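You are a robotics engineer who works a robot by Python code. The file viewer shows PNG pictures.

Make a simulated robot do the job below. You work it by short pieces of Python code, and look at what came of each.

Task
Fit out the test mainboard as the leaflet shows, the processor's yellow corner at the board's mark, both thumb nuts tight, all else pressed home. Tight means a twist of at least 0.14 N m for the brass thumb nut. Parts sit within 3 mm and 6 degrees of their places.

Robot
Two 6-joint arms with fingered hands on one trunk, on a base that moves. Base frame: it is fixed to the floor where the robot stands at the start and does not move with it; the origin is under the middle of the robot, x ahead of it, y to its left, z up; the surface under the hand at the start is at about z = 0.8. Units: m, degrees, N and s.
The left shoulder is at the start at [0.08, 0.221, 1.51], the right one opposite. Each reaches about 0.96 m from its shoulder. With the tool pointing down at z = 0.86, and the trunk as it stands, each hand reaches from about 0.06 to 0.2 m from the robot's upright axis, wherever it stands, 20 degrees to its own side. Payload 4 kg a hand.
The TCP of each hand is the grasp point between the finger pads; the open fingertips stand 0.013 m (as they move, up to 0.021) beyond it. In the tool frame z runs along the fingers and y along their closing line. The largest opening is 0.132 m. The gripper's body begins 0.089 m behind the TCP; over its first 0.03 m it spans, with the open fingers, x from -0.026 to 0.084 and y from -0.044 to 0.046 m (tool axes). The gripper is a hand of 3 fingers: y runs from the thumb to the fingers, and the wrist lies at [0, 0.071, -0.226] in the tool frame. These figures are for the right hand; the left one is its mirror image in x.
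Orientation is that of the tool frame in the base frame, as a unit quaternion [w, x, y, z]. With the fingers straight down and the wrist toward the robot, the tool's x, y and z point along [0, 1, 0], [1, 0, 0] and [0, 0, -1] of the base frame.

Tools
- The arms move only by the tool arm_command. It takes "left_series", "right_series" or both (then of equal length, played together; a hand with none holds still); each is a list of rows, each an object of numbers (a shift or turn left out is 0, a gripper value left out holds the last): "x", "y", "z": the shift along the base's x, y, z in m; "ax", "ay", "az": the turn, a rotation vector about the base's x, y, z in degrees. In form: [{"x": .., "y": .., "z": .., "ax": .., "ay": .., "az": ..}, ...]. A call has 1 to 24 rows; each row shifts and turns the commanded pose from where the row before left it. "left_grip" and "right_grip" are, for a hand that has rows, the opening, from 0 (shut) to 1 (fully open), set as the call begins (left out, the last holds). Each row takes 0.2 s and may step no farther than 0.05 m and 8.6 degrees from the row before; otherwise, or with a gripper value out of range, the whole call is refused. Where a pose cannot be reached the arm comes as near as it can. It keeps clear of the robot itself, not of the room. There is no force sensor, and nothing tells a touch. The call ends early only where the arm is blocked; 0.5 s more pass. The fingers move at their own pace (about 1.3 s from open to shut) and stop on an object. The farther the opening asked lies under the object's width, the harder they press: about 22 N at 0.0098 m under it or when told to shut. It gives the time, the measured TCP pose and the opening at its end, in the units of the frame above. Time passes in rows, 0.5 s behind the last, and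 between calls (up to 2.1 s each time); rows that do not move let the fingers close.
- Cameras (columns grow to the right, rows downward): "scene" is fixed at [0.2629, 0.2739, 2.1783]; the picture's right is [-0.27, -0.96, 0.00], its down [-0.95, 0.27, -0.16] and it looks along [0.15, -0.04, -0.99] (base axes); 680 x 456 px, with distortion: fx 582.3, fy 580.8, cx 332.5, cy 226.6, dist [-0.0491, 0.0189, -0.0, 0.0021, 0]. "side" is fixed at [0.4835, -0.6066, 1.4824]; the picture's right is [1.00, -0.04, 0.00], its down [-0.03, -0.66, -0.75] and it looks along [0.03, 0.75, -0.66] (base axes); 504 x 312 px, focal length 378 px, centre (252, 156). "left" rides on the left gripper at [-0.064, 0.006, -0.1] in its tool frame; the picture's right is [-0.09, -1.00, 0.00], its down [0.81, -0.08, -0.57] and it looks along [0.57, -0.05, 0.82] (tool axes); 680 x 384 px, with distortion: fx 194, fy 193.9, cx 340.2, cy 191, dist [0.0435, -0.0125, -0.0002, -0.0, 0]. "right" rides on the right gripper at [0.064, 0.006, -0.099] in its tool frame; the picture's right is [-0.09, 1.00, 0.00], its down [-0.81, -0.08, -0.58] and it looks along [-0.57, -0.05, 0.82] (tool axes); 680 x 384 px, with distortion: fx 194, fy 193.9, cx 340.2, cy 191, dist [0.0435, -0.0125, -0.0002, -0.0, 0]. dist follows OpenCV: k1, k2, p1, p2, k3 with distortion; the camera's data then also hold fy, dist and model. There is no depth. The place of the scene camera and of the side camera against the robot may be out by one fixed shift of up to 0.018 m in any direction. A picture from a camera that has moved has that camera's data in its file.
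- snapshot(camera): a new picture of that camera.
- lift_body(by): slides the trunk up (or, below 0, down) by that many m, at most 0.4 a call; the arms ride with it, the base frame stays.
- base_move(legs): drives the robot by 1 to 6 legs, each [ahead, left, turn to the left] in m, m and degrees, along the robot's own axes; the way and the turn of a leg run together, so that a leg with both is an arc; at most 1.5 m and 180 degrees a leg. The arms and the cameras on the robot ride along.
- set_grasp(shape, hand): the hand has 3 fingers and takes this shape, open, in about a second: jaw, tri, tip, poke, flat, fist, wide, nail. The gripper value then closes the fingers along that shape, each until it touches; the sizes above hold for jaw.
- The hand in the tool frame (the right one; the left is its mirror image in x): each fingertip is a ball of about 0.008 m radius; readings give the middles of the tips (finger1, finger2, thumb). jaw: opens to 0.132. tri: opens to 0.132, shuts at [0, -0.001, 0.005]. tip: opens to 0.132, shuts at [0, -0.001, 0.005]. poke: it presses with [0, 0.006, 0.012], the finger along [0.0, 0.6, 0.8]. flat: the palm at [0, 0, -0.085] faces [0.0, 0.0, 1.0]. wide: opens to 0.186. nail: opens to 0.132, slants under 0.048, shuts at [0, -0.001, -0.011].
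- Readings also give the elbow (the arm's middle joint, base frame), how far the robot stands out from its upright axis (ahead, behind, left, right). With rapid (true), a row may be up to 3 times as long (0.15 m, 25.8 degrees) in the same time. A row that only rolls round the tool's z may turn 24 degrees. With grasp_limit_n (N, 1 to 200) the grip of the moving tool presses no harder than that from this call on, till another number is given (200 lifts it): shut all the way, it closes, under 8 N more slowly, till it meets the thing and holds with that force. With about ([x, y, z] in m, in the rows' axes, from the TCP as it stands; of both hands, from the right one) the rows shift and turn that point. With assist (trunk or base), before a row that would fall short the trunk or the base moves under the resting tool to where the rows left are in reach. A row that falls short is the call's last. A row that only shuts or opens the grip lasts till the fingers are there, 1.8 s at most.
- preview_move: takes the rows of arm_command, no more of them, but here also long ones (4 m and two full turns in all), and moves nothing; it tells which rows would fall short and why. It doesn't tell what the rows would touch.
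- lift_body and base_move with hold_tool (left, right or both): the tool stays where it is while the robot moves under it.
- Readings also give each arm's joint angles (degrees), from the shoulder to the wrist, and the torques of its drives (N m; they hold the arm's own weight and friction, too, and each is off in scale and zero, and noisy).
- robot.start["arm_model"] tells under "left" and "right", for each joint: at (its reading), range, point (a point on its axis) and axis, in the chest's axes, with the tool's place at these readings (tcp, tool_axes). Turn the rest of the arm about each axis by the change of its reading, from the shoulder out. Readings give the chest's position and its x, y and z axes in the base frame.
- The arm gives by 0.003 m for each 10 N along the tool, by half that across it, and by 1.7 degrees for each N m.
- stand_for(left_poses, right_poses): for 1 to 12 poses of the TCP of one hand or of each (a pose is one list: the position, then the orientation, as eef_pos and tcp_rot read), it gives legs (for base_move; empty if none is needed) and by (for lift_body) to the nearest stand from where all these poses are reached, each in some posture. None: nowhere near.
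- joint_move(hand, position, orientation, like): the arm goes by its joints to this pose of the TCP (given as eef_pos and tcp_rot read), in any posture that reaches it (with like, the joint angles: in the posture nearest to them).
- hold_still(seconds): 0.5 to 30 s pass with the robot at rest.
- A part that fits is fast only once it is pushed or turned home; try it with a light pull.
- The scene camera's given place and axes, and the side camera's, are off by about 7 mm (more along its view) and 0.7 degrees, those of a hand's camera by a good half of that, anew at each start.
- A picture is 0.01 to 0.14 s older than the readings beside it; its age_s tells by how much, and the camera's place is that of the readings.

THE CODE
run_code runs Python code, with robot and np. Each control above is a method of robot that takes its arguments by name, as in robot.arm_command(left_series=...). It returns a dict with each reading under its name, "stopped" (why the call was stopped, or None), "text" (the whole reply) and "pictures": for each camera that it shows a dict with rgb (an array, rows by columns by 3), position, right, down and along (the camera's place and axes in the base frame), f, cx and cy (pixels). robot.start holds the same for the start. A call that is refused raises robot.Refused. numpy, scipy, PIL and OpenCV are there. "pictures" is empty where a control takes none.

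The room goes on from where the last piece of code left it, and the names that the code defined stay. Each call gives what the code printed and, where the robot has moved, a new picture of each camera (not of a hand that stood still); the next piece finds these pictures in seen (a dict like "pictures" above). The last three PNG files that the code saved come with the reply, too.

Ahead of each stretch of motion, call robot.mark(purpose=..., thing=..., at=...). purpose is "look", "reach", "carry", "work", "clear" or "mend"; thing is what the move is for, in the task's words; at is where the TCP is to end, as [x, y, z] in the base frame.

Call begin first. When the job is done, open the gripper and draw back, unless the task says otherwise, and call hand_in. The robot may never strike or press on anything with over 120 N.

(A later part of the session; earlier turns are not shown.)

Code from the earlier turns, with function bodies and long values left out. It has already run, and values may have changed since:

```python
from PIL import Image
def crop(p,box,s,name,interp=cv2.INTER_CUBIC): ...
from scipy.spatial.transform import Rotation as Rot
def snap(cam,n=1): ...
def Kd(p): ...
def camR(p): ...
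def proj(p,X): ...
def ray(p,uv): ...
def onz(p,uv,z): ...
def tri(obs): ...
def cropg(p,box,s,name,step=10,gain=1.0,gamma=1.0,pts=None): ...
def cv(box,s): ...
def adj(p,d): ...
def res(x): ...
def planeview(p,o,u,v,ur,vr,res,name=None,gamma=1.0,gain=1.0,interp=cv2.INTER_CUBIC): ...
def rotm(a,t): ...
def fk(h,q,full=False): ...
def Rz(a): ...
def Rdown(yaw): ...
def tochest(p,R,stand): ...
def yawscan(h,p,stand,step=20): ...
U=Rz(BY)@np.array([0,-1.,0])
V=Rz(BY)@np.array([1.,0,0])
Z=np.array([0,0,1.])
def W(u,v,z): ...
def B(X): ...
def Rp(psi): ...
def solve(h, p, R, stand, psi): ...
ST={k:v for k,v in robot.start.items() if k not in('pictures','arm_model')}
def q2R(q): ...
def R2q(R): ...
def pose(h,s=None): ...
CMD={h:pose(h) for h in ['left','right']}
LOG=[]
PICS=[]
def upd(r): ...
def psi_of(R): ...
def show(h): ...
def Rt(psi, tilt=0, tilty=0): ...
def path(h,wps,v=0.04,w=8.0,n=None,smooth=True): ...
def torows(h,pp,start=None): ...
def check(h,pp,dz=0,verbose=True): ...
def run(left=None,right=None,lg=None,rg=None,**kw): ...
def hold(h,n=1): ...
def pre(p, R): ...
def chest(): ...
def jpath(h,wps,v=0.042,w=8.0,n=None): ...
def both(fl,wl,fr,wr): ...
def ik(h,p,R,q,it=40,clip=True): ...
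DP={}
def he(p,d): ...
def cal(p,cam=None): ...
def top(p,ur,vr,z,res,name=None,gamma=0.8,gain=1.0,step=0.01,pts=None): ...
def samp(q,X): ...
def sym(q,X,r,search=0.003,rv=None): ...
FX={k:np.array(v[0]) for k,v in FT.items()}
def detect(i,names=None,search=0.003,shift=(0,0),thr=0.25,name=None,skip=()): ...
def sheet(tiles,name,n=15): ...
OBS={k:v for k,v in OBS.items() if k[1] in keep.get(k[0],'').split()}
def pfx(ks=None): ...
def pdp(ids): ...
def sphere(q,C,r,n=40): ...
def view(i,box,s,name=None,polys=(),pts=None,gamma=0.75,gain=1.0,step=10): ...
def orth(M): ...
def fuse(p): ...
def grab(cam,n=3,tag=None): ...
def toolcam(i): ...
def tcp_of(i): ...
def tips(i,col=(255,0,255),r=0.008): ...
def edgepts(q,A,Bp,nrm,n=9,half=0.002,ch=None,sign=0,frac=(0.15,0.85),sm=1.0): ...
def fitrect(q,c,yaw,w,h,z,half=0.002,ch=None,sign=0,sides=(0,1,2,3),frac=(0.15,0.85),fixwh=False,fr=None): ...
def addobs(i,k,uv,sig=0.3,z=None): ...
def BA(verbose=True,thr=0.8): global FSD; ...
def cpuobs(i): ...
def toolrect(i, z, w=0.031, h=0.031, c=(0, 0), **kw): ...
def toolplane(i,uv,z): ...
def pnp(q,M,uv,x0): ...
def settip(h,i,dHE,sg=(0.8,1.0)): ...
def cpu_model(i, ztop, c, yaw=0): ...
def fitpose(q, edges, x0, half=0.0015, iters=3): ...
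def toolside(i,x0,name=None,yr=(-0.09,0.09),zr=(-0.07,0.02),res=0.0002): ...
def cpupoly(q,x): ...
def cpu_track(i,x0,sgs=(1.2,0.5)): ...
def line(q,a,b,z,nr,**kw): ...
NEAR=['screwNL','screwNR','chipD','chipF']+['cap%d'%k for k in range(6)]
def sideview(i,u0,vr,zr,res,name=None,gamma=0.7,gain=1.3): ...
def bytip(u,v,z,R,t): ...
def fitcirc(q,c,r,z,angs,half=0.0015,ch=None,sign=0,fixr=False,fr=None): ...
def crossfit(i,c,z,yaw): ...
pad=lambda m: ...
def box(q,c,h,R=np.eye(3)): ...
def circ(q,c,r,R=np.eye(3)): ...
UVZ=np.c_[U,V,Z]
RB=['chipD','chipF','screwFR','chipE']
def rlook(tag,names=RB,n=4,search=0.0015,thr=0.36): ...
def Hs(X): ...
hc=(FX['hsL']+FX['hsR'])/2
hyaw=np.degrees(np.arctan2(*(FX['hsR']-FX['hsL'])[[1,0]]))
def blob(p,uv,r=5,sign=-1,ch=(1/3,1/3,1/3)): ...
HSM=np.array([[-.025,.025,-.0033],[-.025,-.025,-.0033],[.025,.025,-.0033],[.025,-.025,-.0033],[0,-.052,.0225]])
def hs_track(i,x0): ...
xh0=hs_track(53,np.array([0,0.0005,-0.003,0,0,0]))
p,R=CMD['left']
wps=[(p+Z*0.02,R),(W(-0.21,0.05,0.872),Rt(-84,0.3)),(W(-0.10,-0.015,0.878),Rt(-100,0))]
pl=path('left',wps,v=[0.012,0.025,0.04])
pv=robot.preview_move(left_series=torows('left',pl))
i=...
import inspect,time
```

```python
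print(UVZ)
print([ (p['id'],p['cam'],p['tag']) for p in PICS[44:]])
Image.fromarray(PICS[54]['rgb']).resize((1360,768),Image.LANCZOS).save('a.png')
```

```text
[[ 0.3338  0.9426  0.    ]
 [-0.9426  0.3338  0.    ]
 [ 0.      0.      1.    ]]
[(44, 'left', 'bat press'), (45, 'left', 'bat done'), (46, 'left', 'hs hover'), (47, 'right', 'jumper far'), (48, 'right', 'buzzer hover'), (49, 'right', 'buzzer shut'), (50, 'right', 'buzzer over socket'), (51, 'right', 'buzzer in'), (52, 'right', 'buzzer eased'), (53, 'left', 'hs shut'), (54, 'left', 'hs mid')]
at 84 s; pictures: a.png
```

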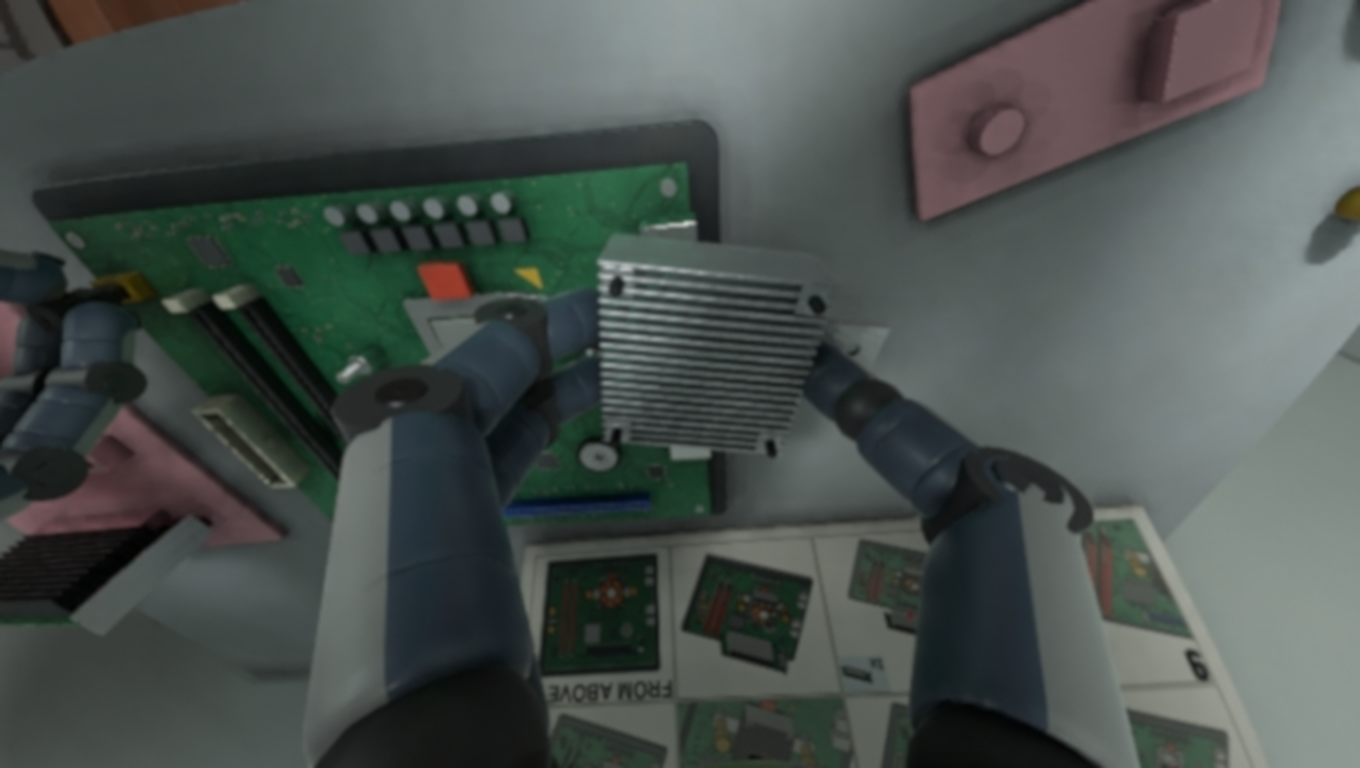

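```python
BA(False)
print('left tcp',B(tcp_of(54)[0])*1e3, 'cmd',B(CMD['left'][0])*1e3)
Rb=UVZ
js=FX['jsock']; print(js)
a=sideview(54,0.1307,(-0.07,-0.005),(0.81,0.865),0.0001,None,gamma=0.6,gain=1.5)
Image.fromarray(a).save('a.png')
j=grab('right',n=6,tag='buzzer wait'); T=detect(j,RB,search=0.0015,thr=0.36); BA(False)
print('right tcp',B(tcp_of(j)[0])*1e3,'cmd',B(CMD['right'][0])*1e3)
Image.fromarray(PICS[j]['rgb']).resize((1360,768),Image.LANCZOS).save('b.png')
uv=proj(cal(j),W(*js)); bx=[int(uv[0])-35,int(uv[1])-35,int(uv[0])+35,int(uv[1])+35]
view(j,bx,12,'c.png',gamma=0.6,gain=1.3)
show('right')
```

```text
left tcp [-100.2919  -14.8903  877.3413] cmd [-100.  -15.  878.]
[ 0.131  -0.0366  0.8246]
55 right chipD(-0.5,0.2|0.07) chipF(-0.9,0.2|0.26) screwFR(-0.9,-0.7|0.01) chipE(-0.9,-0.7|0.31)
right tcp [130.7238 -39.8002 848.1235] cmd [130.7306 -40.6571 848.2139]
right t 84.3 uvz [ 0.1307 -0.0396  0.8478] psi 0.3 zax [-0.0033 -0.0023] w 0.0028 
   meas-cmd mm [-0.1  1.1 -0.4] rot [0.08 0.07 0.03] q [-18.1, -5.0, 0.0, 79.5, 12.4, -112.6, 18.5] tq [1.92, 7.83, 2.23, 7.17, 0.2, -0.83, -0.21] 
   tips [[0.0125, 0.0104, 0.0052], [-0.011, 0.011, 0.0046], [0.0007, -0.0091, 0.0037]] chest [0.2074, -0.0075, 1.5788]
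at 84 s; pictures: a.png, b.png, c.png
```

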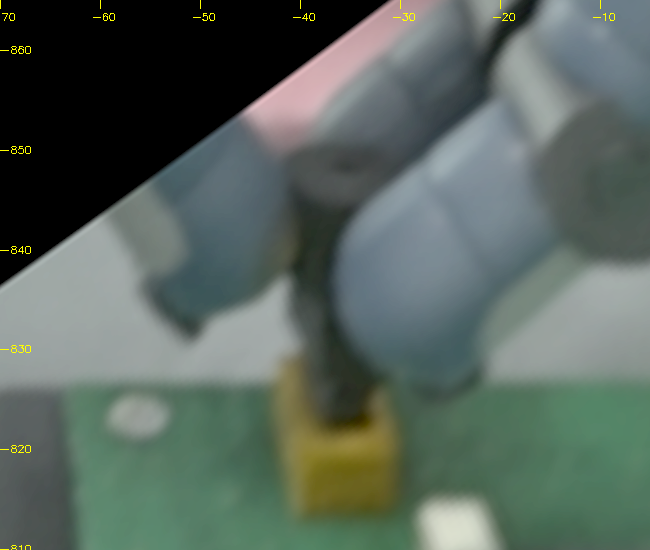

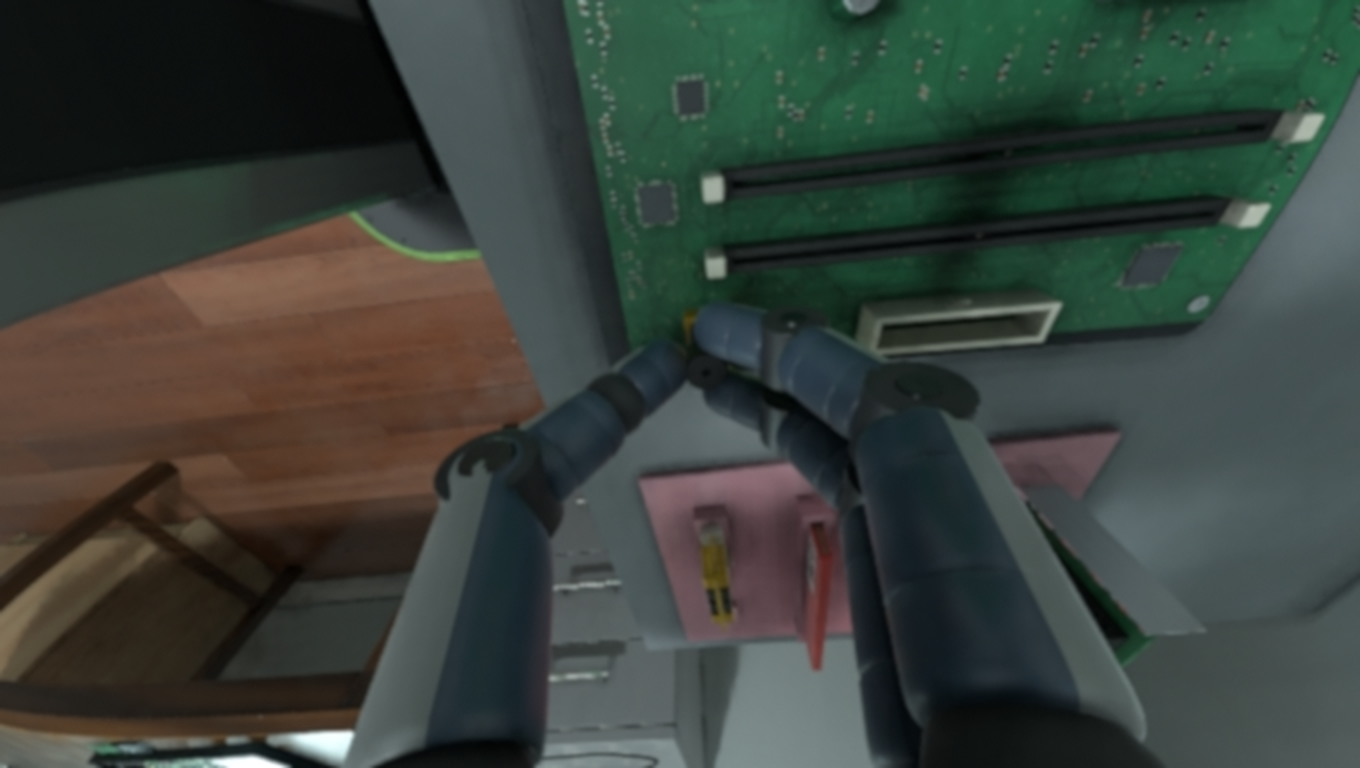

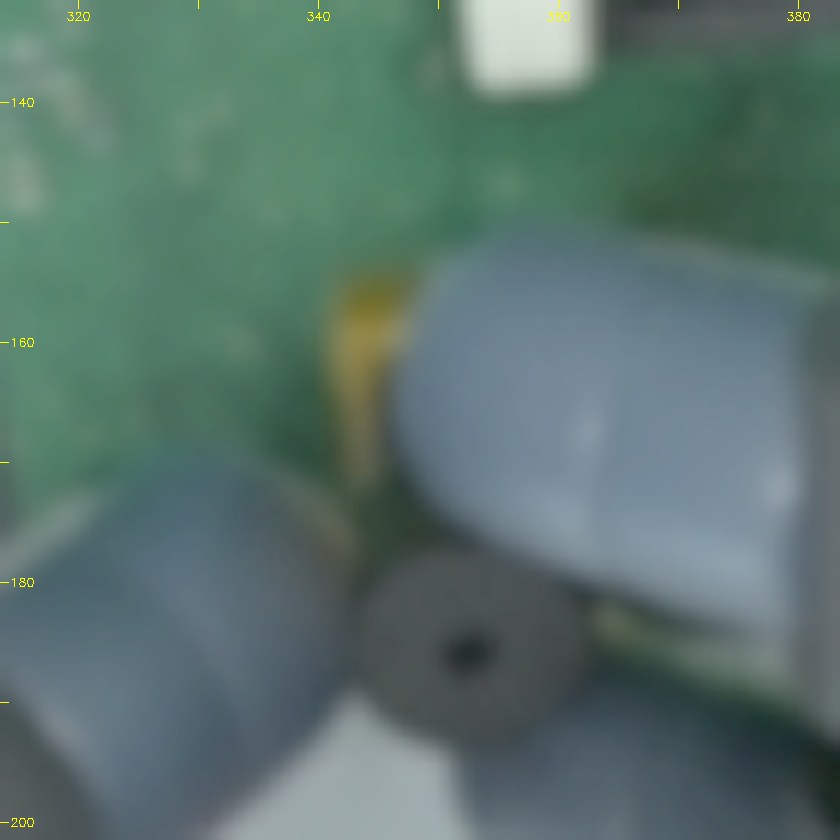

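```python
q=cal(54)
print('cam',B(q['position'])*1e3)
uv=proj(q,W(0.131,-0.0365,0.830)); bx=[int(uv[0])-35,int(uv[1])-22,int(uv[0])+30,int(uv[1])+22]
Rw=np.c_[U,V,Z]
polys=[(box(q,W(0.13085,-0.03645,0.8244),[0.00495,0.0025,0.0],Rw),(0,255,255)),(box(q,W(0.13085,-0.03645,0.821),[0.0072,0.0047,0.0035],Rw),(255,0,255))]
p,R=tcp_of(55); c=p+R@np.array([-0.0001,0.00405,0.0003]); print(B(c)*1e3)
polys.append((circ(q,c,0.0055),(0,255,0)))
a=view(54,bx,14,None,gamma=0.55,gain=1.5); b=view(54,bx,14,None,polys=polys,gamma=0.55,gain=1.5)
Image.fromarray(np.vstack([a,b])).save('a.png')
for i in (47,48):
    q=cal(i); print(i,B(q['position'])*1e3, [k for k in FX if 'jump' in k], FX.get('jump'))
    uv=proj(q,W(*FX['jump'])); bx=[int(uv[0])-25,int(uv[1])-25,int(uv[0])+25,int(uv[1])+25]
    view(i,bx,14,'b%d.png'%i,gamma=0.55,gain=1.5)
```

```text
cam [-99.749  -78.3764 974.5916]
[130.8029 -35.7505 847.8134]
47 [270.374  -66.1811 990.7261] ['jump'] [ 0.3612 -0.0322  0.8301]
48 [296.784  -31.7187 944.098 ] ['jump'] [ 0.3612 -0.0322  0.8301]
at 84 s; pictures: a.png, b47.png, b48.png
```

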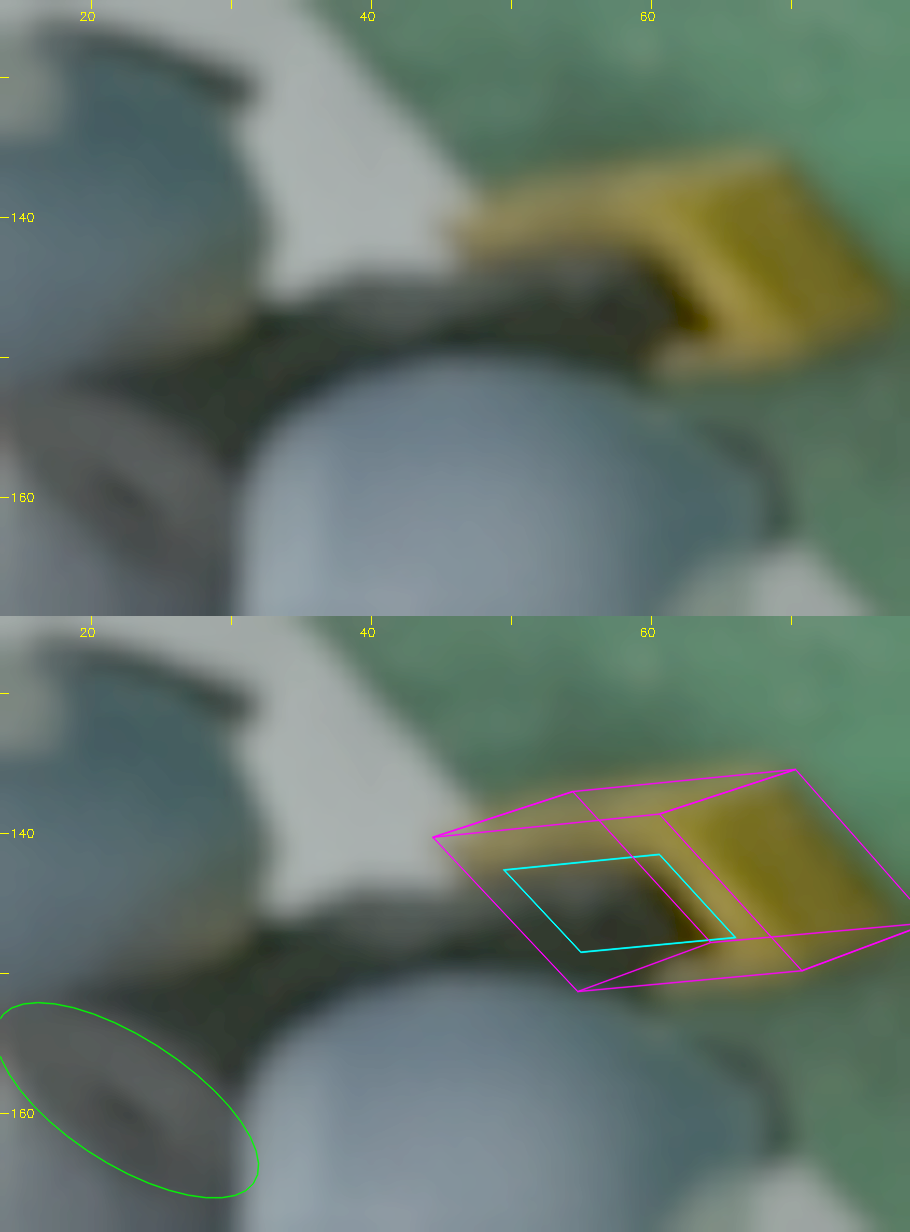

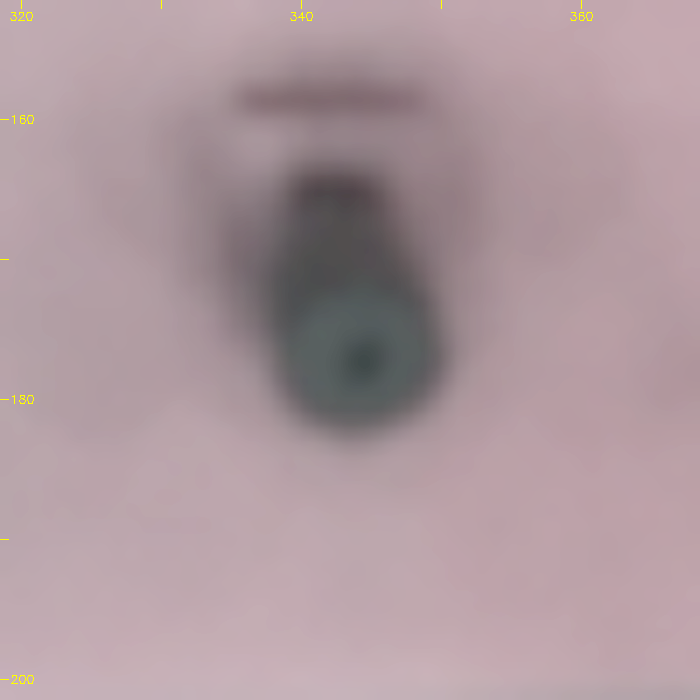

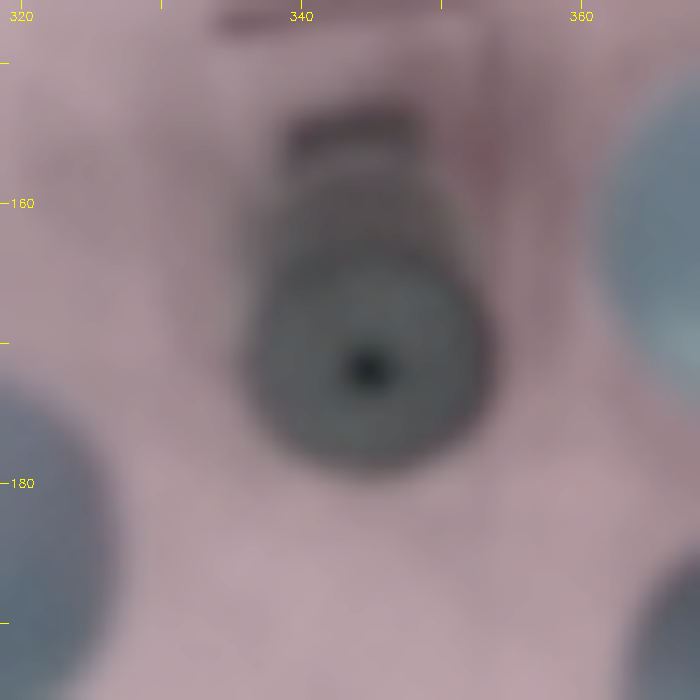

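```python
j=grab('left',n=16,tag='buzzer side'); DP[j]=DP[54].copy()
PICS[j]['position']=PICS[54]['position']; 
im=PICS[j]['rgb'].astype(float)
np.set_printoptions(linewidth=250)
for ch,nm in [(im[...,1],'G'),(im[...,0]-im[...,2],'R-B')]:
    print(nm); print('    ',' '.join('%3d'%x for x in range(44,72)))
    for y in range(137,154): print(y,'',' '.join('%3d'%ch[y,x] for x in range(44,72)))
a=view(j,[30,130,80,160],22,'a.png',gamma=0.45,gain=1.6)
```

```text
G
      44  45  46  47  48  49  50  51  52  53  54  55  56  57  58  59  60  61  62  63  64  65  66  67  68  69  70  71
137   81  73  59  46  38  37  38  38  38  39  39  39  41  43  46  49  50  50  51  50  51  50  48  46  42  38  36  38
138   82  79  70  57  45  41  43  44  45  45  45  45  46  48  52  54  54  53  52  51  49  45  42  39  38  36  34  34
139   82  79  74  65  52  47  48  49  49  47  46  45  47  49  52  54  54  54  51  49  46  41  38  37  37  37  35  32
140   79  72  68  62  55  51  50  49  47  44  43  42  43  45  48  50  53  54  53  49  44  40  37  36  36  37  35  32
141   77  66  57  53  50  48  47  44  41  38  37  36  36  37  39  42  46  51  53  52  46  41  38  36  36  36  35  32
142   77  67  54  45  42  40  38  36  33  31  30  30  29  29  29  30  34  42  49  52  50  44  39  36  35  35  35  34
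143   70  64  52  39  33  30  28  27  26  26  26  26  25  23  21  20  21  28  40  49  54  50  43  37  34  34  35  34
144   51  49  40  32  28  25  23  23  22  22  23  24  21  19  16  14  12  17  28  44  54  56  50  41  36  34  34  35
145   33  32  29  27  25  23  21  19  17  17  19  19  17  14  13  12  11  11  18  34  49  57  55  48  40  35  34  35
146   25  25  23  22  20  18  16  14  13  13  14  14  12  10  10  11  11  10  11  21  38  52  56  51  45  39  36  35
147   22  20  18  16  14  13  13  12  12  12  11  11  10  10   9  10  11  11   9  12  25  42  51  52  48  43  38  35
148   16  14  12  11  10  10  10  11  11  11  10  10  10  10  10  10  11  12  13  14  22  36  47  50  49  46  40  35
149   13  11  10  11  11  11  11  11  11  10  10  10  10  10  10  10  13  18  24  26  30  38  45  47  45  43  39  34
150   20  21  22  21  21  20  19  19  17  15  13  12  11  11  11  12  18  27  34  36  36  38  41  41  39  37  34  30
151   33  35  35  35  34  32  31  29  27  24  21  19  17  16  14  14  21  30  35  35  34  34  34  33  31  31  30  28
152   41  42  42  42  41  39  38  37  34  33  30  29  27  26  22  19  21  27  31  31  30  30  30  29  29  29  30  30
153   44  45  44  44  43  42  40  39  38  36  35  33  33  31  30  28  27  29  31  31  31  31  30  30  30  32  33  33
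R-B
      44  45  46  47  48  49  50  51  52  53  54  55  56  57  58  59  60  61  62  63  64  65  66  67  68  69  70  71
137   -4  -4  -3  -2   0   1   4   6   9  11  12  14  17  20  22  24  27  29  31  32  32  34  34  33  31  26  17   8
138   -3  -1   2   5   8  11  14  16  19  20  21  24  25  29  32  35  38  41  41  42  41  40  39  39  36  32  25  16
139   -1   3   8  13  17  21  24  25  26  27  28  29  31  34  37  41  44  46  48  47  45  41  40  38  37  35  31  23
140    1   7  14  21  26  29  30  30  29  29  29  30  32  34  38  41  45  48  51  49  46  42  40  38  37  36  33  28
141    1   8  17  24  28  30  30  29  26  25  25  25  27  29  32  35  41  45  49  49  47  43  40  38  37  36  35  32
142    0   5  13  20  23  24  23  20  19  18  16  17  17  20  21  25  30  38  44  48  49  46  42  38  37  36  35  33
143   -1   2   7  12  13  13  12  10   9   9   8   8   9  10  11  14  19  28  37  46  50  50  46  41  38  36  35  34
144   -2   0   2   5   5   5   4   3   3   3   3   4   3   4   5   7  11  18  29  40  49  53  51  45  40  37  36  35
145   -2  -1  -1   1   1   1   1   0   1   1   1   2   1   1   2   3   6  11  20  33  44  52  53  50  44  40  37  36
146   -2  -1  -1  -1   0   1   1   1   1   1   1   2   2   1   2   2   4   7  13  25  37  48  52  51  47  42  39  36
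147   -1  -1  -1   0   0   1   1   1   1   1   2   2   2   2   2   3   4   6  10  16  31  42  49  51  49  44  39  36
148   -1  -1   0   0   0   1   1   1   1   1   1   2   2   2   3   3   5   8  13  18  28  37  44  48  47  43  38  32
149   -2  -2  -2  -2  -2  -2  -1  -1  -1   0   1   1   2   2   2   5   7  11  17  22  27  33  38  41  40  37  32  26
150   -5  -6  -6  -7  -6  -6  -5  -5  -5  -4  -2  -1   0   1   2   5   9  14  18  20  23  25  28  29  28  25  21  15
151  -10 -11 -11 -11 -10 -11 -10 -10  -9  -8  -6  -4  -3  -1   1   3   7  10  13  14  14  14  15  15  14  12  10   6
152  -14 -15 -15 -15 -15 -15 -15 -14 -13 -11 -10  -8  -7  -5  -4  -1   3   4   5   5   4   5   5   4   3   2   1  -1
153  -17 -18 -18 -18 -17 -17 -17 -16 -15 -15 -13 -13 -11  -9  -8  -5  -3  -1  -1  -1  -1  -1  -2  -1  -1  -2  -3  -3
at 84 s; pictures: a.png
```

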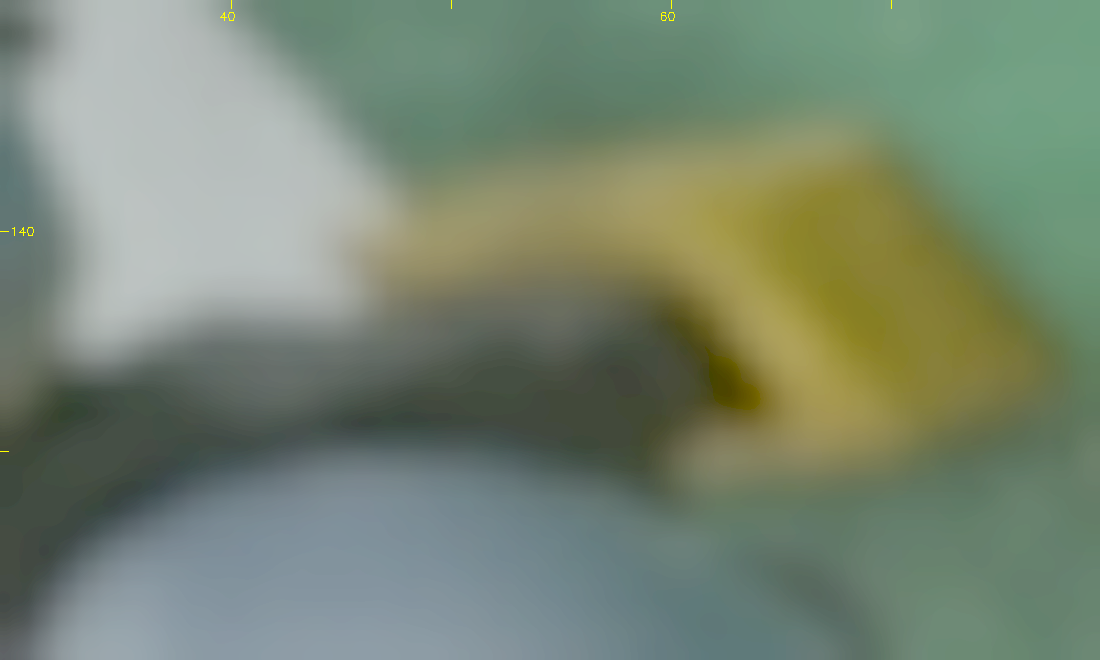

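```python
robot.mark(purpose='work',thing='buzzer',at=[float(x) for x in W(0.1307,-0.0405,0.843)])
p,R=CMD['right']
pp=[(p,R)]+path('right',[(p-Z*0.0105,R)],v=0.0035,smooth=False)
run(right=pp,rg=0,grasp_limit_n=9)
show('right')
j=rlook('buzzer pushed'); 
jl=grab('left',n=8,tag='buzzer side2'); DP[jl]=DP[54].copy(); PICS[jl]['position']=PICS[54]['position']
print(j,jl)
def buzz(j):
    uv0=proj(toolcam(j),np.array([-0.0001,0.004,0.0003])); uv=blob(PICS[j],uv0,3); return uv0,uv
a=view(56,[5,122,85,172],12,None,gamma=0.5,gain=1.6); b=view(jl,[5,122,85,172],12,None,gamma=0.5,gain=1.6)
Image.fromarray(np.vstack([a,b])).save('a.png')
a=view(55,[320,140,380,210],10,None,gamma=0.6,gain=1.3); b=view(j,[320,140,380,210],10,None,gamma=0.6,gain=1.3)
Image.fromarray(np.hstack([a,b])).save('b.png')
```

```text
right t 85.6 uvz [ 0.1312 -0.0416  0.84  ] psi 0.2 zax [-0.0023  0.0033] w 0.0039 
   meas-cmd mm [ 0.5 -0.9  2.3] rot [ 0.13 -0.25 -0.07] q [-18.1, -4.5, 0.0, 77.6, 12.2, -111.1, 18.3] tq [0.97, 6.13, 2.42, 4.95, 0.6, 0.72, -0.44] 
   tips [[0.0118, 0.0077, 0.0043], [-0.011, 0.011, 0.0046], [-0.0004, -0.0061, 0.0033]] chest [0.206, -0.0081, 1.5791]
57 right chipD(-0.3,-0.8|0.08) chipF(-0.4,-0.8|0.18) screwFR(0.1,-0.0|0.01) chipE!(-0.0,-0.2|0.52)
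tcp [131.0204 -40.5708 839.7659] cmd [130.7306 -40.6571 837.7139]
57 58
at 86 s; pictures: scene, right, side, a.png, b.png
```

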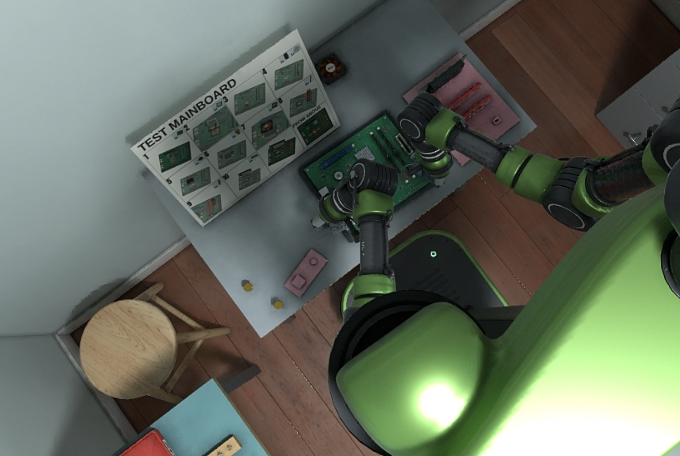

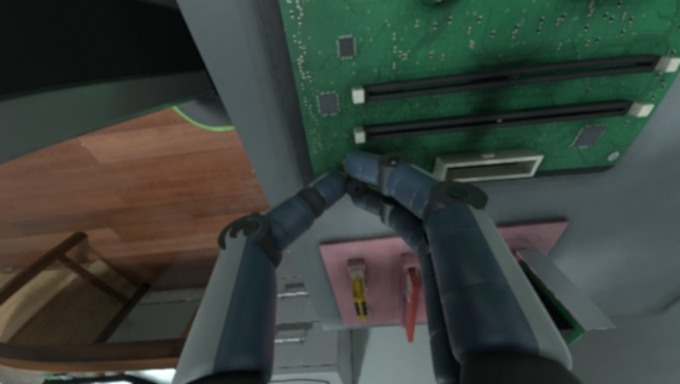

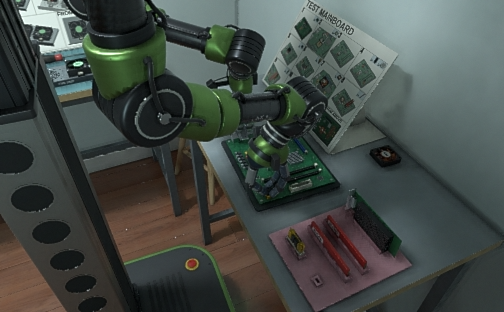

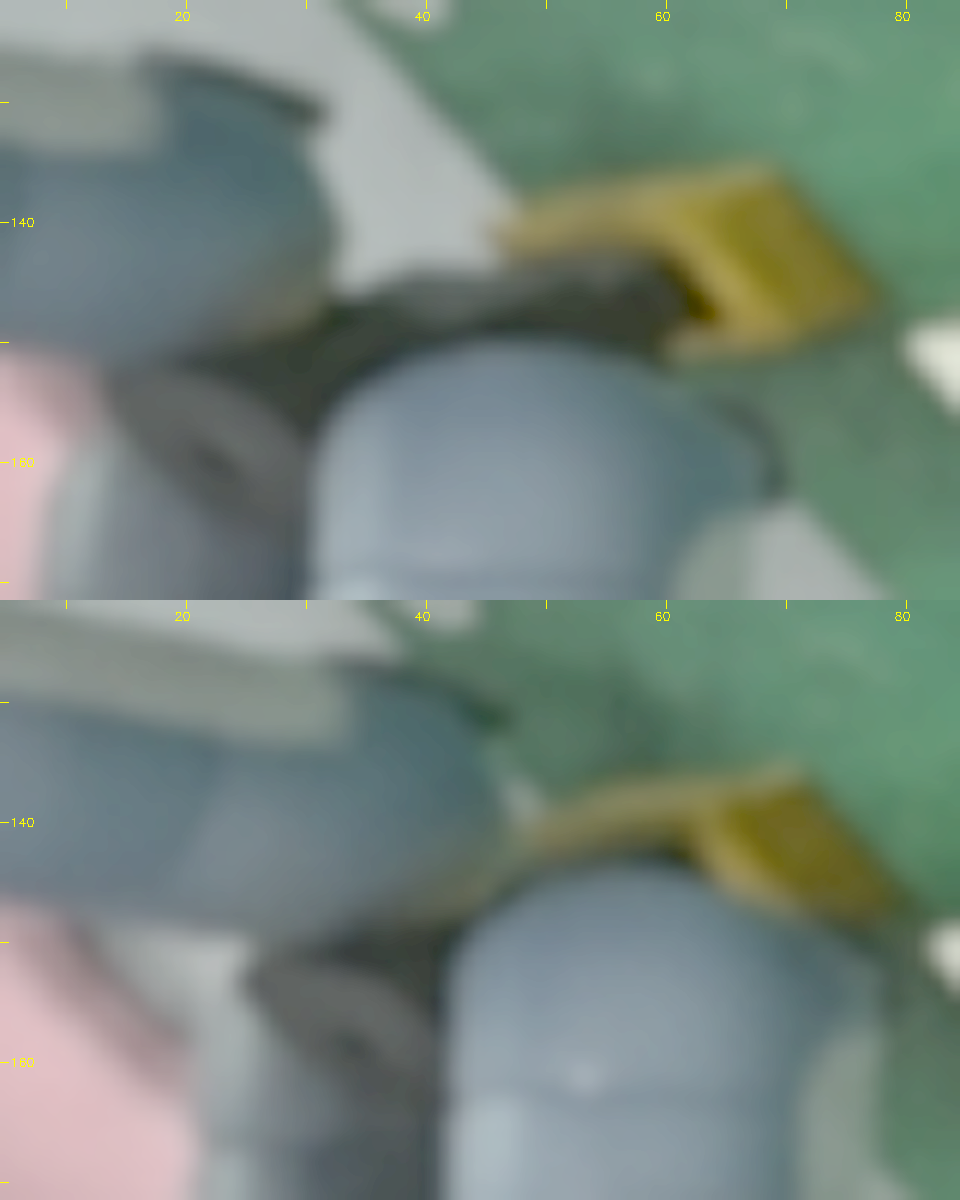

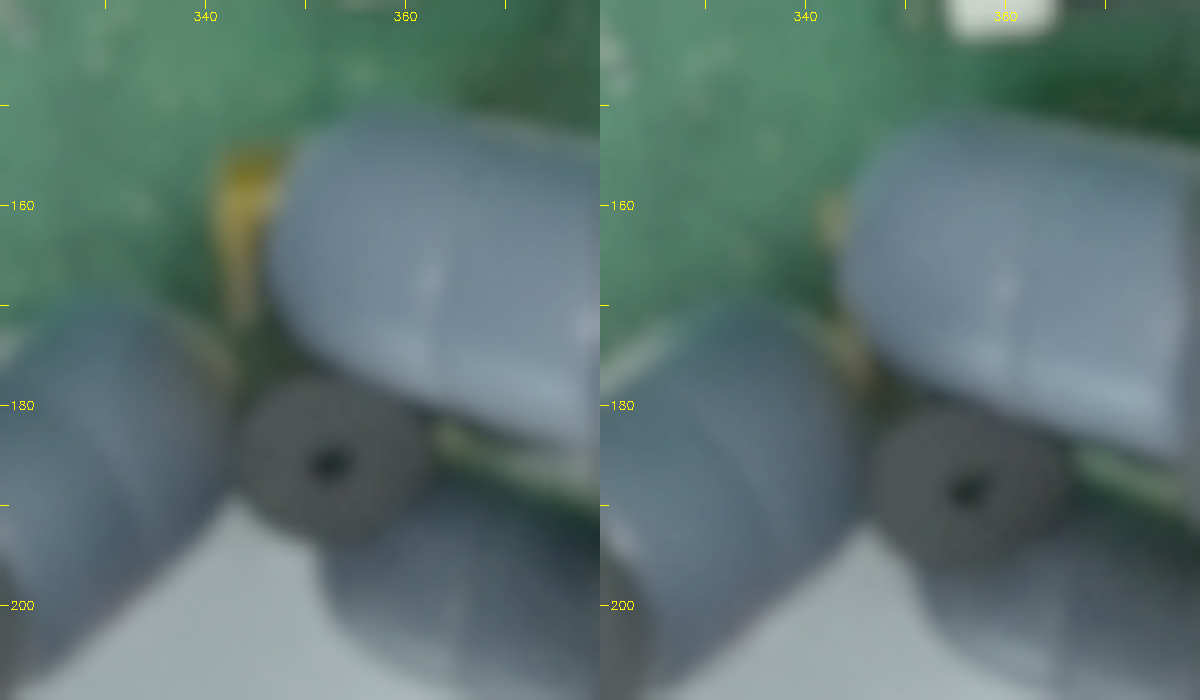

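```python
print([k for (i,k) in OBS if i==54])
names=[k for (i,k) in OBS if i==54]
for i in (56,58):
    detect(i,names,search=0.002,thr=0.3)
BA(False)
for (l,r,ul,ur) in [(56,55,(22.5,159.3),(352.3,185.8)),(58,57,(33.8,158.3),(356,188.4))]:
    ul2=blob(PICS[l],np.array(ul),2); ur2=blob(PICS[r],np.array(ur),3)
    X,e=tri([(cal(l),np.array(ul)),(cal(r),ur2)]); print(B(X)*1e3,e,ul2,ur2,'left tcp',B(tcp_of(l)[0])*1e3)
    print(' socket corner',B(onz(cal(l),np.array([62,139.5] if l==56 else [64,139.5]),0.8244))*1e3)
```

```text
['screwNL', 'screwNR', 'chipD', 'cap0', 'cap1', 'cap2', 'cap3', 'cap4', 'cap5']
56 left screwNL(-0.0,-0.1|0.01) screwNR(0.1,-0.1|0.02) chipD(-0.3,0.1|0.13) cap0(-0.2,0.0|0.02) cap1(-0.1,-0.0|0.01) cap2(0.0,0.0|0.03) cap3(0.0,0.0|0.02) cap4(0.1,0.1|0.02) cap5(0.1,0.0|0.02)
58 left screwNL(-0.5,-0.0|0.01) screwNR(-0.3,0.1|0.03) chipD(-0.2,0.1|0.08) cap0(-0.5,0.0|0.01) cap1(-0.4,0.0|0.02) cap2(-0.3,0.1|0.03) cap3(-0.2,0.1|0.02) cap4(-0.3,0.1|0.02) cap5(-0.2,0.1|0.01)
[131.5257 -35.4878 847.3738] [array([0.2, 0.1]), array([-0.2,  0.1])] [ 22.529  160.2253] [352.6143 185.9916] left tcp [-100.5435  -14.8759  877.4187]
 socket corner [123.179  -40.4418 824.4   ]
[131.3125 -34.1112 842.974 ] [array([0.2, 0.1]), array([-0.2,  0.1])] [ 34.0197 159.    ] [356.4641 188.7175] left tcp [-99.9346 -15.0752 877.1155]
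 socket corner [123.1015 -40.6268 824.4   ]
at 86 s; pictures: none, as the robot has not moved
```

```python
for r in LOG:
    if 'left_eef_pos' in r and 25<r['time']<80:
        p,R=pose('left',r); print(r['time'],np.round(B(p)*1e3,1),'psi %.0f'%psi_of(R),'zax',np.round([R[:,2]@U,R[:,2]@V],2),r['left_width'],(np.array(r['left_fingertips'])*1e3).round(1).tolist())
print([k for k in ST])
```

```text
25.6 [-264.6  -76.4  818.2] psi 20 zax [-0.01  0.02] 0.0337 [[-11.7, 25.3, 4.4], [12.1, 25.4, 5.0], [-0.2, -25.2, 3.9]]
28.2 [-264.8  -77.3  838.3] psi 20 zax [-0.01  0.03] 0.0554 [[-12.0, 35.2, 5.9], [11.7, 36.1, 4.3], [0.0, -36.4, 4.1]]
29.1 [-264.9  -77.3  838.3] psi 20 zax [-0.01  0.03] 0.1303 [[-11.8, 72.0, 6.2], [12.1, 72.7, 5.1], [-0.3, -73.7, 4.2]]
31.5 [-264.9  -77.3  838.3] psi 20 zax [-0.01  0.03] 0.0429 [[-11.7, 29.5, -11.4], [12.1, 30.6, -11.1], [0.3, -30.0, -12.0]]
32.7 [-262.2  -78.1  810.7] psi 20 zax [-0.    0.01] 0.0437 [[-11.7, 29.5, -11.4], [12.1, 30.6, -11.1], [-0.1, -31.0, -11.4]]
34.2 [-262.8  -78.3  810.6] psi 20 zax [-0.01  0.01] 0.0268 [[-12.1, 20.5, -11.1], [12.7, 19.9, -11.0], [0.4, -21.3, -12.9]]
35.1 [-262.9  -77.2  816.2] psi 20 zax [-0.01  0.01] 0.026 [[-12.1, 20.5, -11.1], [12.7, 19.9, -11.0], [0.9, -21.0, -12.3]]
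37.1 [-262.9  -77.4  816.2] psi 20 zax [-0.01  0.01] 0.026 [[-12.1, 20.5, -11.1], [12.7, 19.9, -11.0], [0.9, -21.0, -12.3]]
41.5 [  2.8  -1.2 833.9] psi -90 zax [0.02 0.  ] 0.0265 [[-12.1, 20.5, -11.1], [12.7, 19.9, -11.0], [0.2, -20.9, -12.9]]
42.5 [  1.3   0.5 822.7] psi -90 zax [0.02 0.  ] 0.0247 [[-12.1, 20.5, -11.1], [12.4, 20.3, -10.9], [0.2, -20.9, -12.3]]
43.4 [  2.4   2.5 821.5] psi -90 zax [0.02 0.  ] 0.0244 [[-12.1, 20.5, -11.1], [12.4, 20.3, -10.9], [0.2, -20.9, -12.3]]
44.0 [  2.9   3.3 820.8] psi -90 zax [0.02 0.  ] 0.0242 [[-11.1, 20.2, -10.8], [12.4, 20.3, -10.9], [0.2, -20.3, -12.3]]
45.9 [  2.4  -0.7 832.6] psi -90 zax [0.02 0.  ] 0.0341 [[-12.2, 24.4, -10.5], [11.3, 25.1, -10.9], [-0.3, -25.1, -12.3]]
48.0 [ 23.1  70.7 864.7] psi -90 zax [-0.   -0.01] 0.0341 [[-12.2, 24.4, -10.5], [11.3, 25.1, -10.9], [-0.3, -25.1, -12.3]]
50.6 [ 23.2 -25.5 832.4] psi -90 zax [-0.   -0.01] 0.0341 [[-12.2, 24.4, -10.5], [11.3, 25.1, -10.9], [-0.3, -25.1, -12.3]]
51.7 [ 21.9 -29.2 823.1] psi -90 zax [-0.02  0.01] 0.0359 [[-12.2, 24.4, -10.5], [11.3, 25.1, -10.9], [0.6, -25.9, -14.5]]
52.7 [ 16.2 -29.9 843.4] psi -90 zax [-0.  0.] 0.0337 [[-12.2, 24.4, -10.5], [11.3, 25.1, -10.9], [0.0, -26.4, -11.2]]
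54.8 [-209.6  -64.9  828.4] psi -72 zax [-0.  0.] 0.0133 [[-11.6, 14.6, -11.1], [11.3, 15.4, -10.8], [-0.6, -15.5, -12.3]]
56.1 [-207.3  -62.1  812.4] psi -72 zax [-0. -0.] 0.0133 [[-11.6, 14.6, -11.1], [11.3, 15.4, -10.8], [-0.6, -15.5, -12.3]]
56.9 [-207.3  -62.1  812.4] psi -72 zax [-0. -0.] 0.0042 [[-11.4, 11.3, -11.2], [12.7, 11.1, -10.8], [0.5, -11.7, -10.6]]
57.8 [-206.4  -61.9  817. ] psi -72 zax [-0.01 -0.  ] 0.0041 [[-12.0, 11.5, -9.3], [12.7, 11.1, -10.8], [0.5, -11.7, -10.6]]
60.3 [-39.   78.7 830.5] psi -90 zax [ 0. -0.] 0.0041 [[-11.8, 11.1, -10.7], [12.7, 11.1, -10.8], [0.5, -11.7, -10.6]]
61.0 [-39.5  75.1 820.1] psi -90 zax [ 0. -0.] 0.0041 [[-11.8, 11.1, -10.7], [12.7, 11.1, -10.8], [0.5, -11.7, -10.6]]
61.5 [-38.8  75.7 820.5] psi -90 zax [ 0. -0.] 0.0041 [[-11.8, 11.1, -10.7], [12.7, 11.1, -10.8], [0.5, -11.7, -10.6]]
63.5 [-39.9  76.7 830.6] psi -90 zax [ 0. -0.] 0.0141 [[-12.1, 15.4, -11.0], [11.7, 15.0, -10.1], [0.5, -14.7, -11.6]]
64.9 [-26.8  76.4 820. ] psi -90 zax [0.08 0.  ] 0.0144 [[-12.1, 15.4, -11.0], [11.7, 15.0, -10.1], [0.4, -15.4, -13.9]]
65.7 [-27.   76.5 820. ] psi -90 zax [0.08 0.  ] 0.0138 [[-12.1, 15.4, -11.0], [11.7, 15.0, -10.1], [0.3, -13.6, -14.3]]
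67.0 [-38.9  73.6 862.5] psi -88 zax [-0.  0.] 0.012 [[-12.1, 15.4, -11.0], [11.7, 15.0, -10.1], [0.3, -15.7, -11.2]]
67.9 [-38.9  74.  862.4] psi -88 zax [-0.  0.] 0.1279 [[-11.7, 69.3, 5.7], [12.0, 69.5, 6.2], [-0.2, -72.2, 4.2]]
69.7 [-227.8   58.3  884.7] psi -81 zax [ 0. -0.] 0.0885 [[-12.2, 50.9, 6.1], [11.9, 52.2, 5.0], [0.4, -52.8, 4.1]]
71.1 [-227.6   58.   884.6] psi -81 zax [ 0. -0.] 0.0885 [[-12.2, 50.9, 6.1], [11.9, 52.2, 5.0], [0.4, -52.8, 4.1]]
72.1 [-227.7   58.5  884.3] psi -81 zax [ 0. -0.] 0.0885 [[-12.2, 50.9, 6.1], [11.9, 52.2, 5.0], [0.4, -52.8, 4.1]]
73.5 [-227.8   58.4  884.3] psi -81 zax [ 0. -0.] 0.0885 [[-12.2, 50.9, 6.1], [11.9, 52.2, 5.0], [0.4, -52.8, 4.1]]
76.5 [-228.1   58.3  884.3] psi -81 zax [ 0. -0.] 0.0885 [[-12.2, 50.9, 6.1], [11.9, 52.2, 5.0], [0.4, -52.8, 4.1]]
77.8 [-228.2   58.1  884.2] psi -81 zax [ 0. -0.] 0.0885 [[-12.2, 50.9, 6.1], [11.9, 52.2, 5.0], [0.4, -52.8, 4.1]]
78.6 [-228.1   58.4  884.3] psi -81 zax [ 0. -0.] 0.0885 [[-12.2, 50.9, 6.1], [11.9, 52.2, 5.0], [0.4, -52.8, 4.1]]
['stopped', 'text', 'time', 'left_eef_pos', 'left_tcp_rot', 'left_width', 'left_shape', 'left_fingertips', 'left_joint angles', 'left_joint torques', 'left_elbow', 'right_eef_pos', 'right_tcp_rot', 'right_width', 'right_shape', 'right_fingertips', 'right_joint angles', 'right_joint torques', 'right_elbow', 'trunk travel left (down, up)', 'robot x, y, heading', 'stands out', 'chest position', 'chest axes', "left joints allow a turn about the tool's z of", "right joints allow a turn about the tool's z of"]
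at 86 s; pictures: none, as the robot has not moved
```

```python
robot.mark(purpose='work',thing='buzzer',at=[float(x) for x in W(0.131,-0.021,0.863)])
p,R=CMD['right']
R2=Rt(0,4)
th=np.array([0,-0.0172,0.016])
p1=p+Z*0.003+V*0.001
p2=bytip(0.131,-0.0500,0.8465,R2,th); p3=bytip(0.131,-0.0362,0.8475,R2,th)
pp=[(p1,R),(p1,R)]
old=CMD['right']; CMD['right']=(p1,R)
pp+=path('right',[(p2,R2),(p3,R2)],v=0.012); CMD['right']=old
print(B(p2)*1e3,B(p3)*1e3); 
if check('right',pp):
    run(right=pp,rg=0.135,grasp_limit_n=40)
    show('right')
    j=rlook('buzzer released')
    jl=grab('left',n=8,tag='buzzer side3'); DP[jl]=DP[58].copy(); PICS[jl]['position']=PICS[58]['position']
    detect(jl,names,search=0.002,thr=0.3); BA(False)
    a=view(jl,[0,115,90,180],11,'a.png',gamma=0.5,gain=1.6)
    b=view(j,[310,125,390,210],10,'b.png',gamma=0.6,gain=1.3,polys=[(circ(cal(j),W(0.131,-0.0365,0.843),0.0052),(0,255,0))])
```

```text
[131.     -33.958  863.6608] [131.     -20.158  864.6608]
right n 7 ok min [ -19.   -7.   77.   11. -113.   18.] max [ -18.   -4.   85.   12. -112.   20.] end [ -18.   -5.   83.   11. -113.   19.] e 0.0000
right t 87.4 uvz [ 0.1322 -0.0192  0.8637] psi -0.1 zax [0.0016 0.0671] w 0.0181 
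   meas-cmd mm [ 1.2  0.9 -1. ] rot [-0.13  0.12 -0.13] q [-17.9, -5.5, 0.0, 83.7, 11.2, -112.5, 19.0] tq [1.56, 7.95, 1.98, 6.77, 0.14, -1.0, -0.22] 
   tips [[0.0125, 0.0174, 0.0057], [-0.0116, 0.0171, 0.0052], [0.0003, -0.0188, 0.0035]] chest [0.2075, -0.0077, 1.5787]
59 right chipD(0.9,0.7|0.19) chipF(0.7,0.7|0.22) screwFR(0.7,0.2|0.01) chipE(0.9,0.2|0.16)
tcp [130.9769 -19.7052 864.3154] cmd [131.     -20.158  864.6608]
60 left screwNL(0.3,-0.8|0.01) screwNR(0.0,-0.8|0.02) chipD(0.2,-0.8|0.13) cap0(0.1,-0.8|0.01) cap1(0.2,-0.8|0.01) cap2(0.2,-0.7|0.02) cap3(0.3,-0.7|0.01) cap4(0.2,-0.7|0.02) cap5(0.2,-0.8|0.01)
at 87 s; pictures: scene, right, side, a.png, b.png
```

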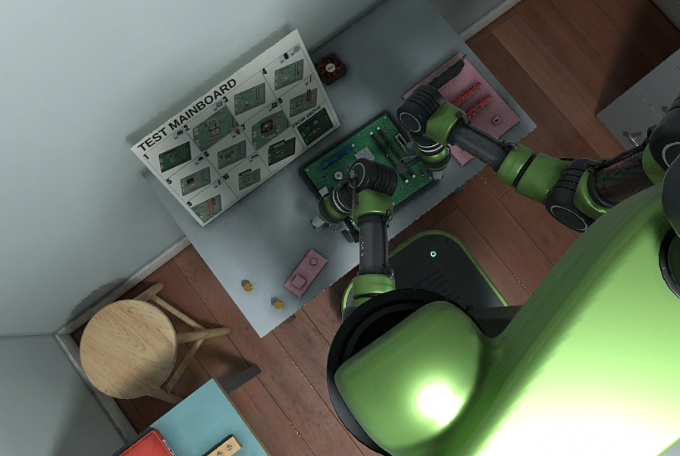

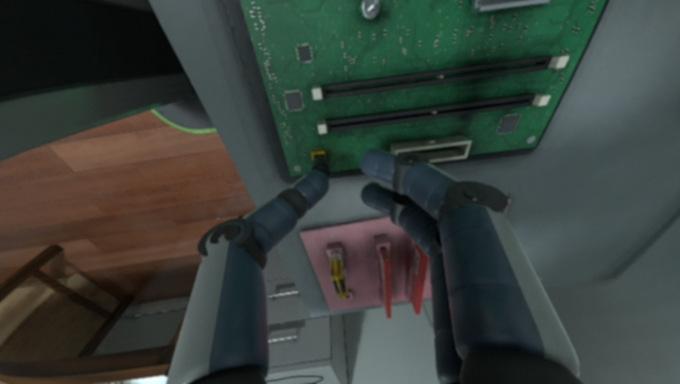

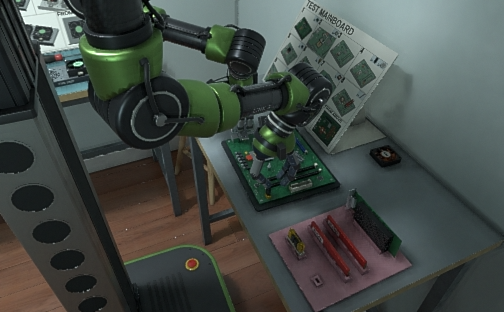

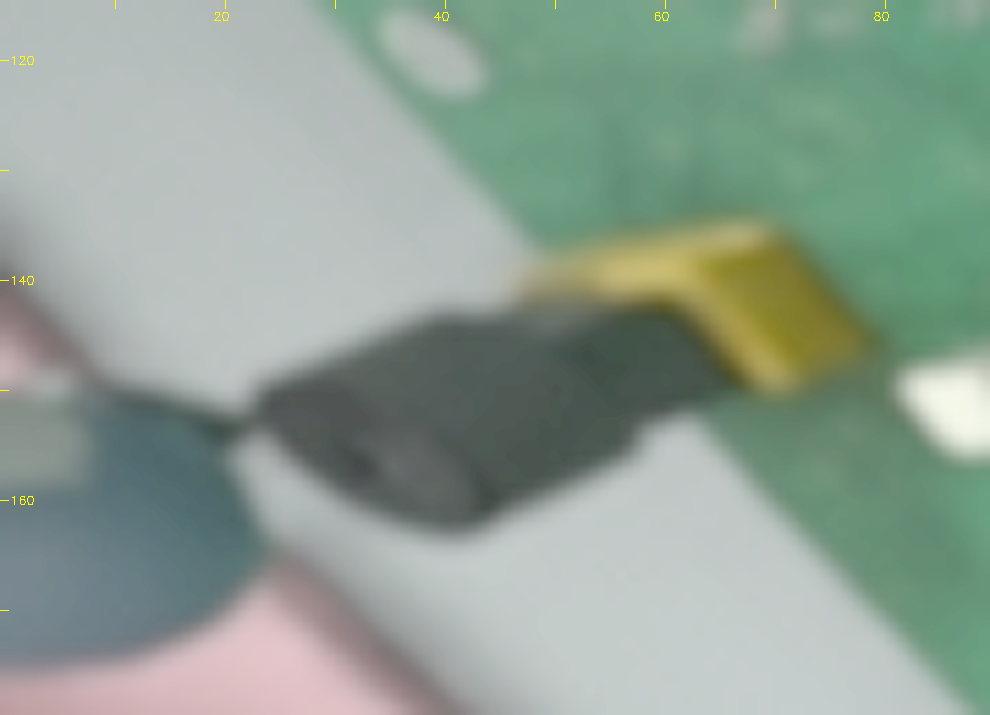

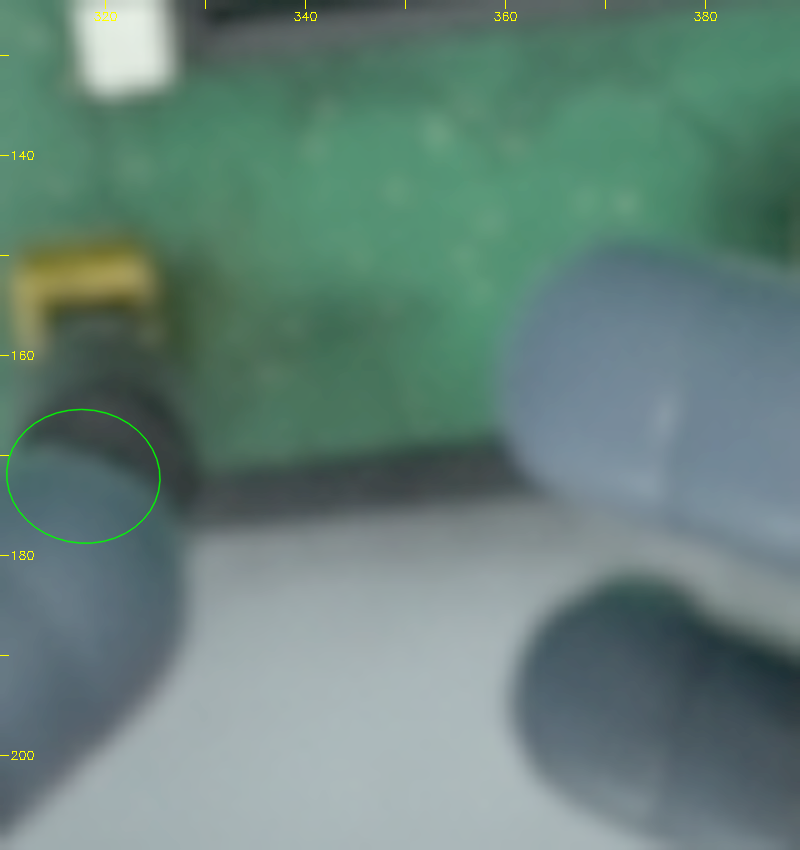

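```python
q=cal(60)
def onu(q,uv,u):
    r=ray(q,np.array(uv,float)); t=(u-B(q['position'])[0])/(r@U); return B(q['position']+r*t)
for u in (0.127,0.131): print('nail',onu(q,(22,154),u)*1e3,'top',onu(q,(32.7,156.2),u)*1e3)
a=sideview(60,0.131,(-0.06,-0.015),(0.81,0.865),0.00007,'a.png',gamma=0.55,gain=1.5)
p,R=tcp_of(59); print(B(p+R@np.array([0.0003,-0.0188,0.0035]))*1e3)
```

```text
nail [127.     -39.4399 848.6166] top [127.     -35.9072 844.8745]
nail [131.     -38.7648 846.3951] top [131.     -35.1698 842.587 ]
[130.6446 -38.2288 859.5708]
at 87 s; pictures: a.png
```

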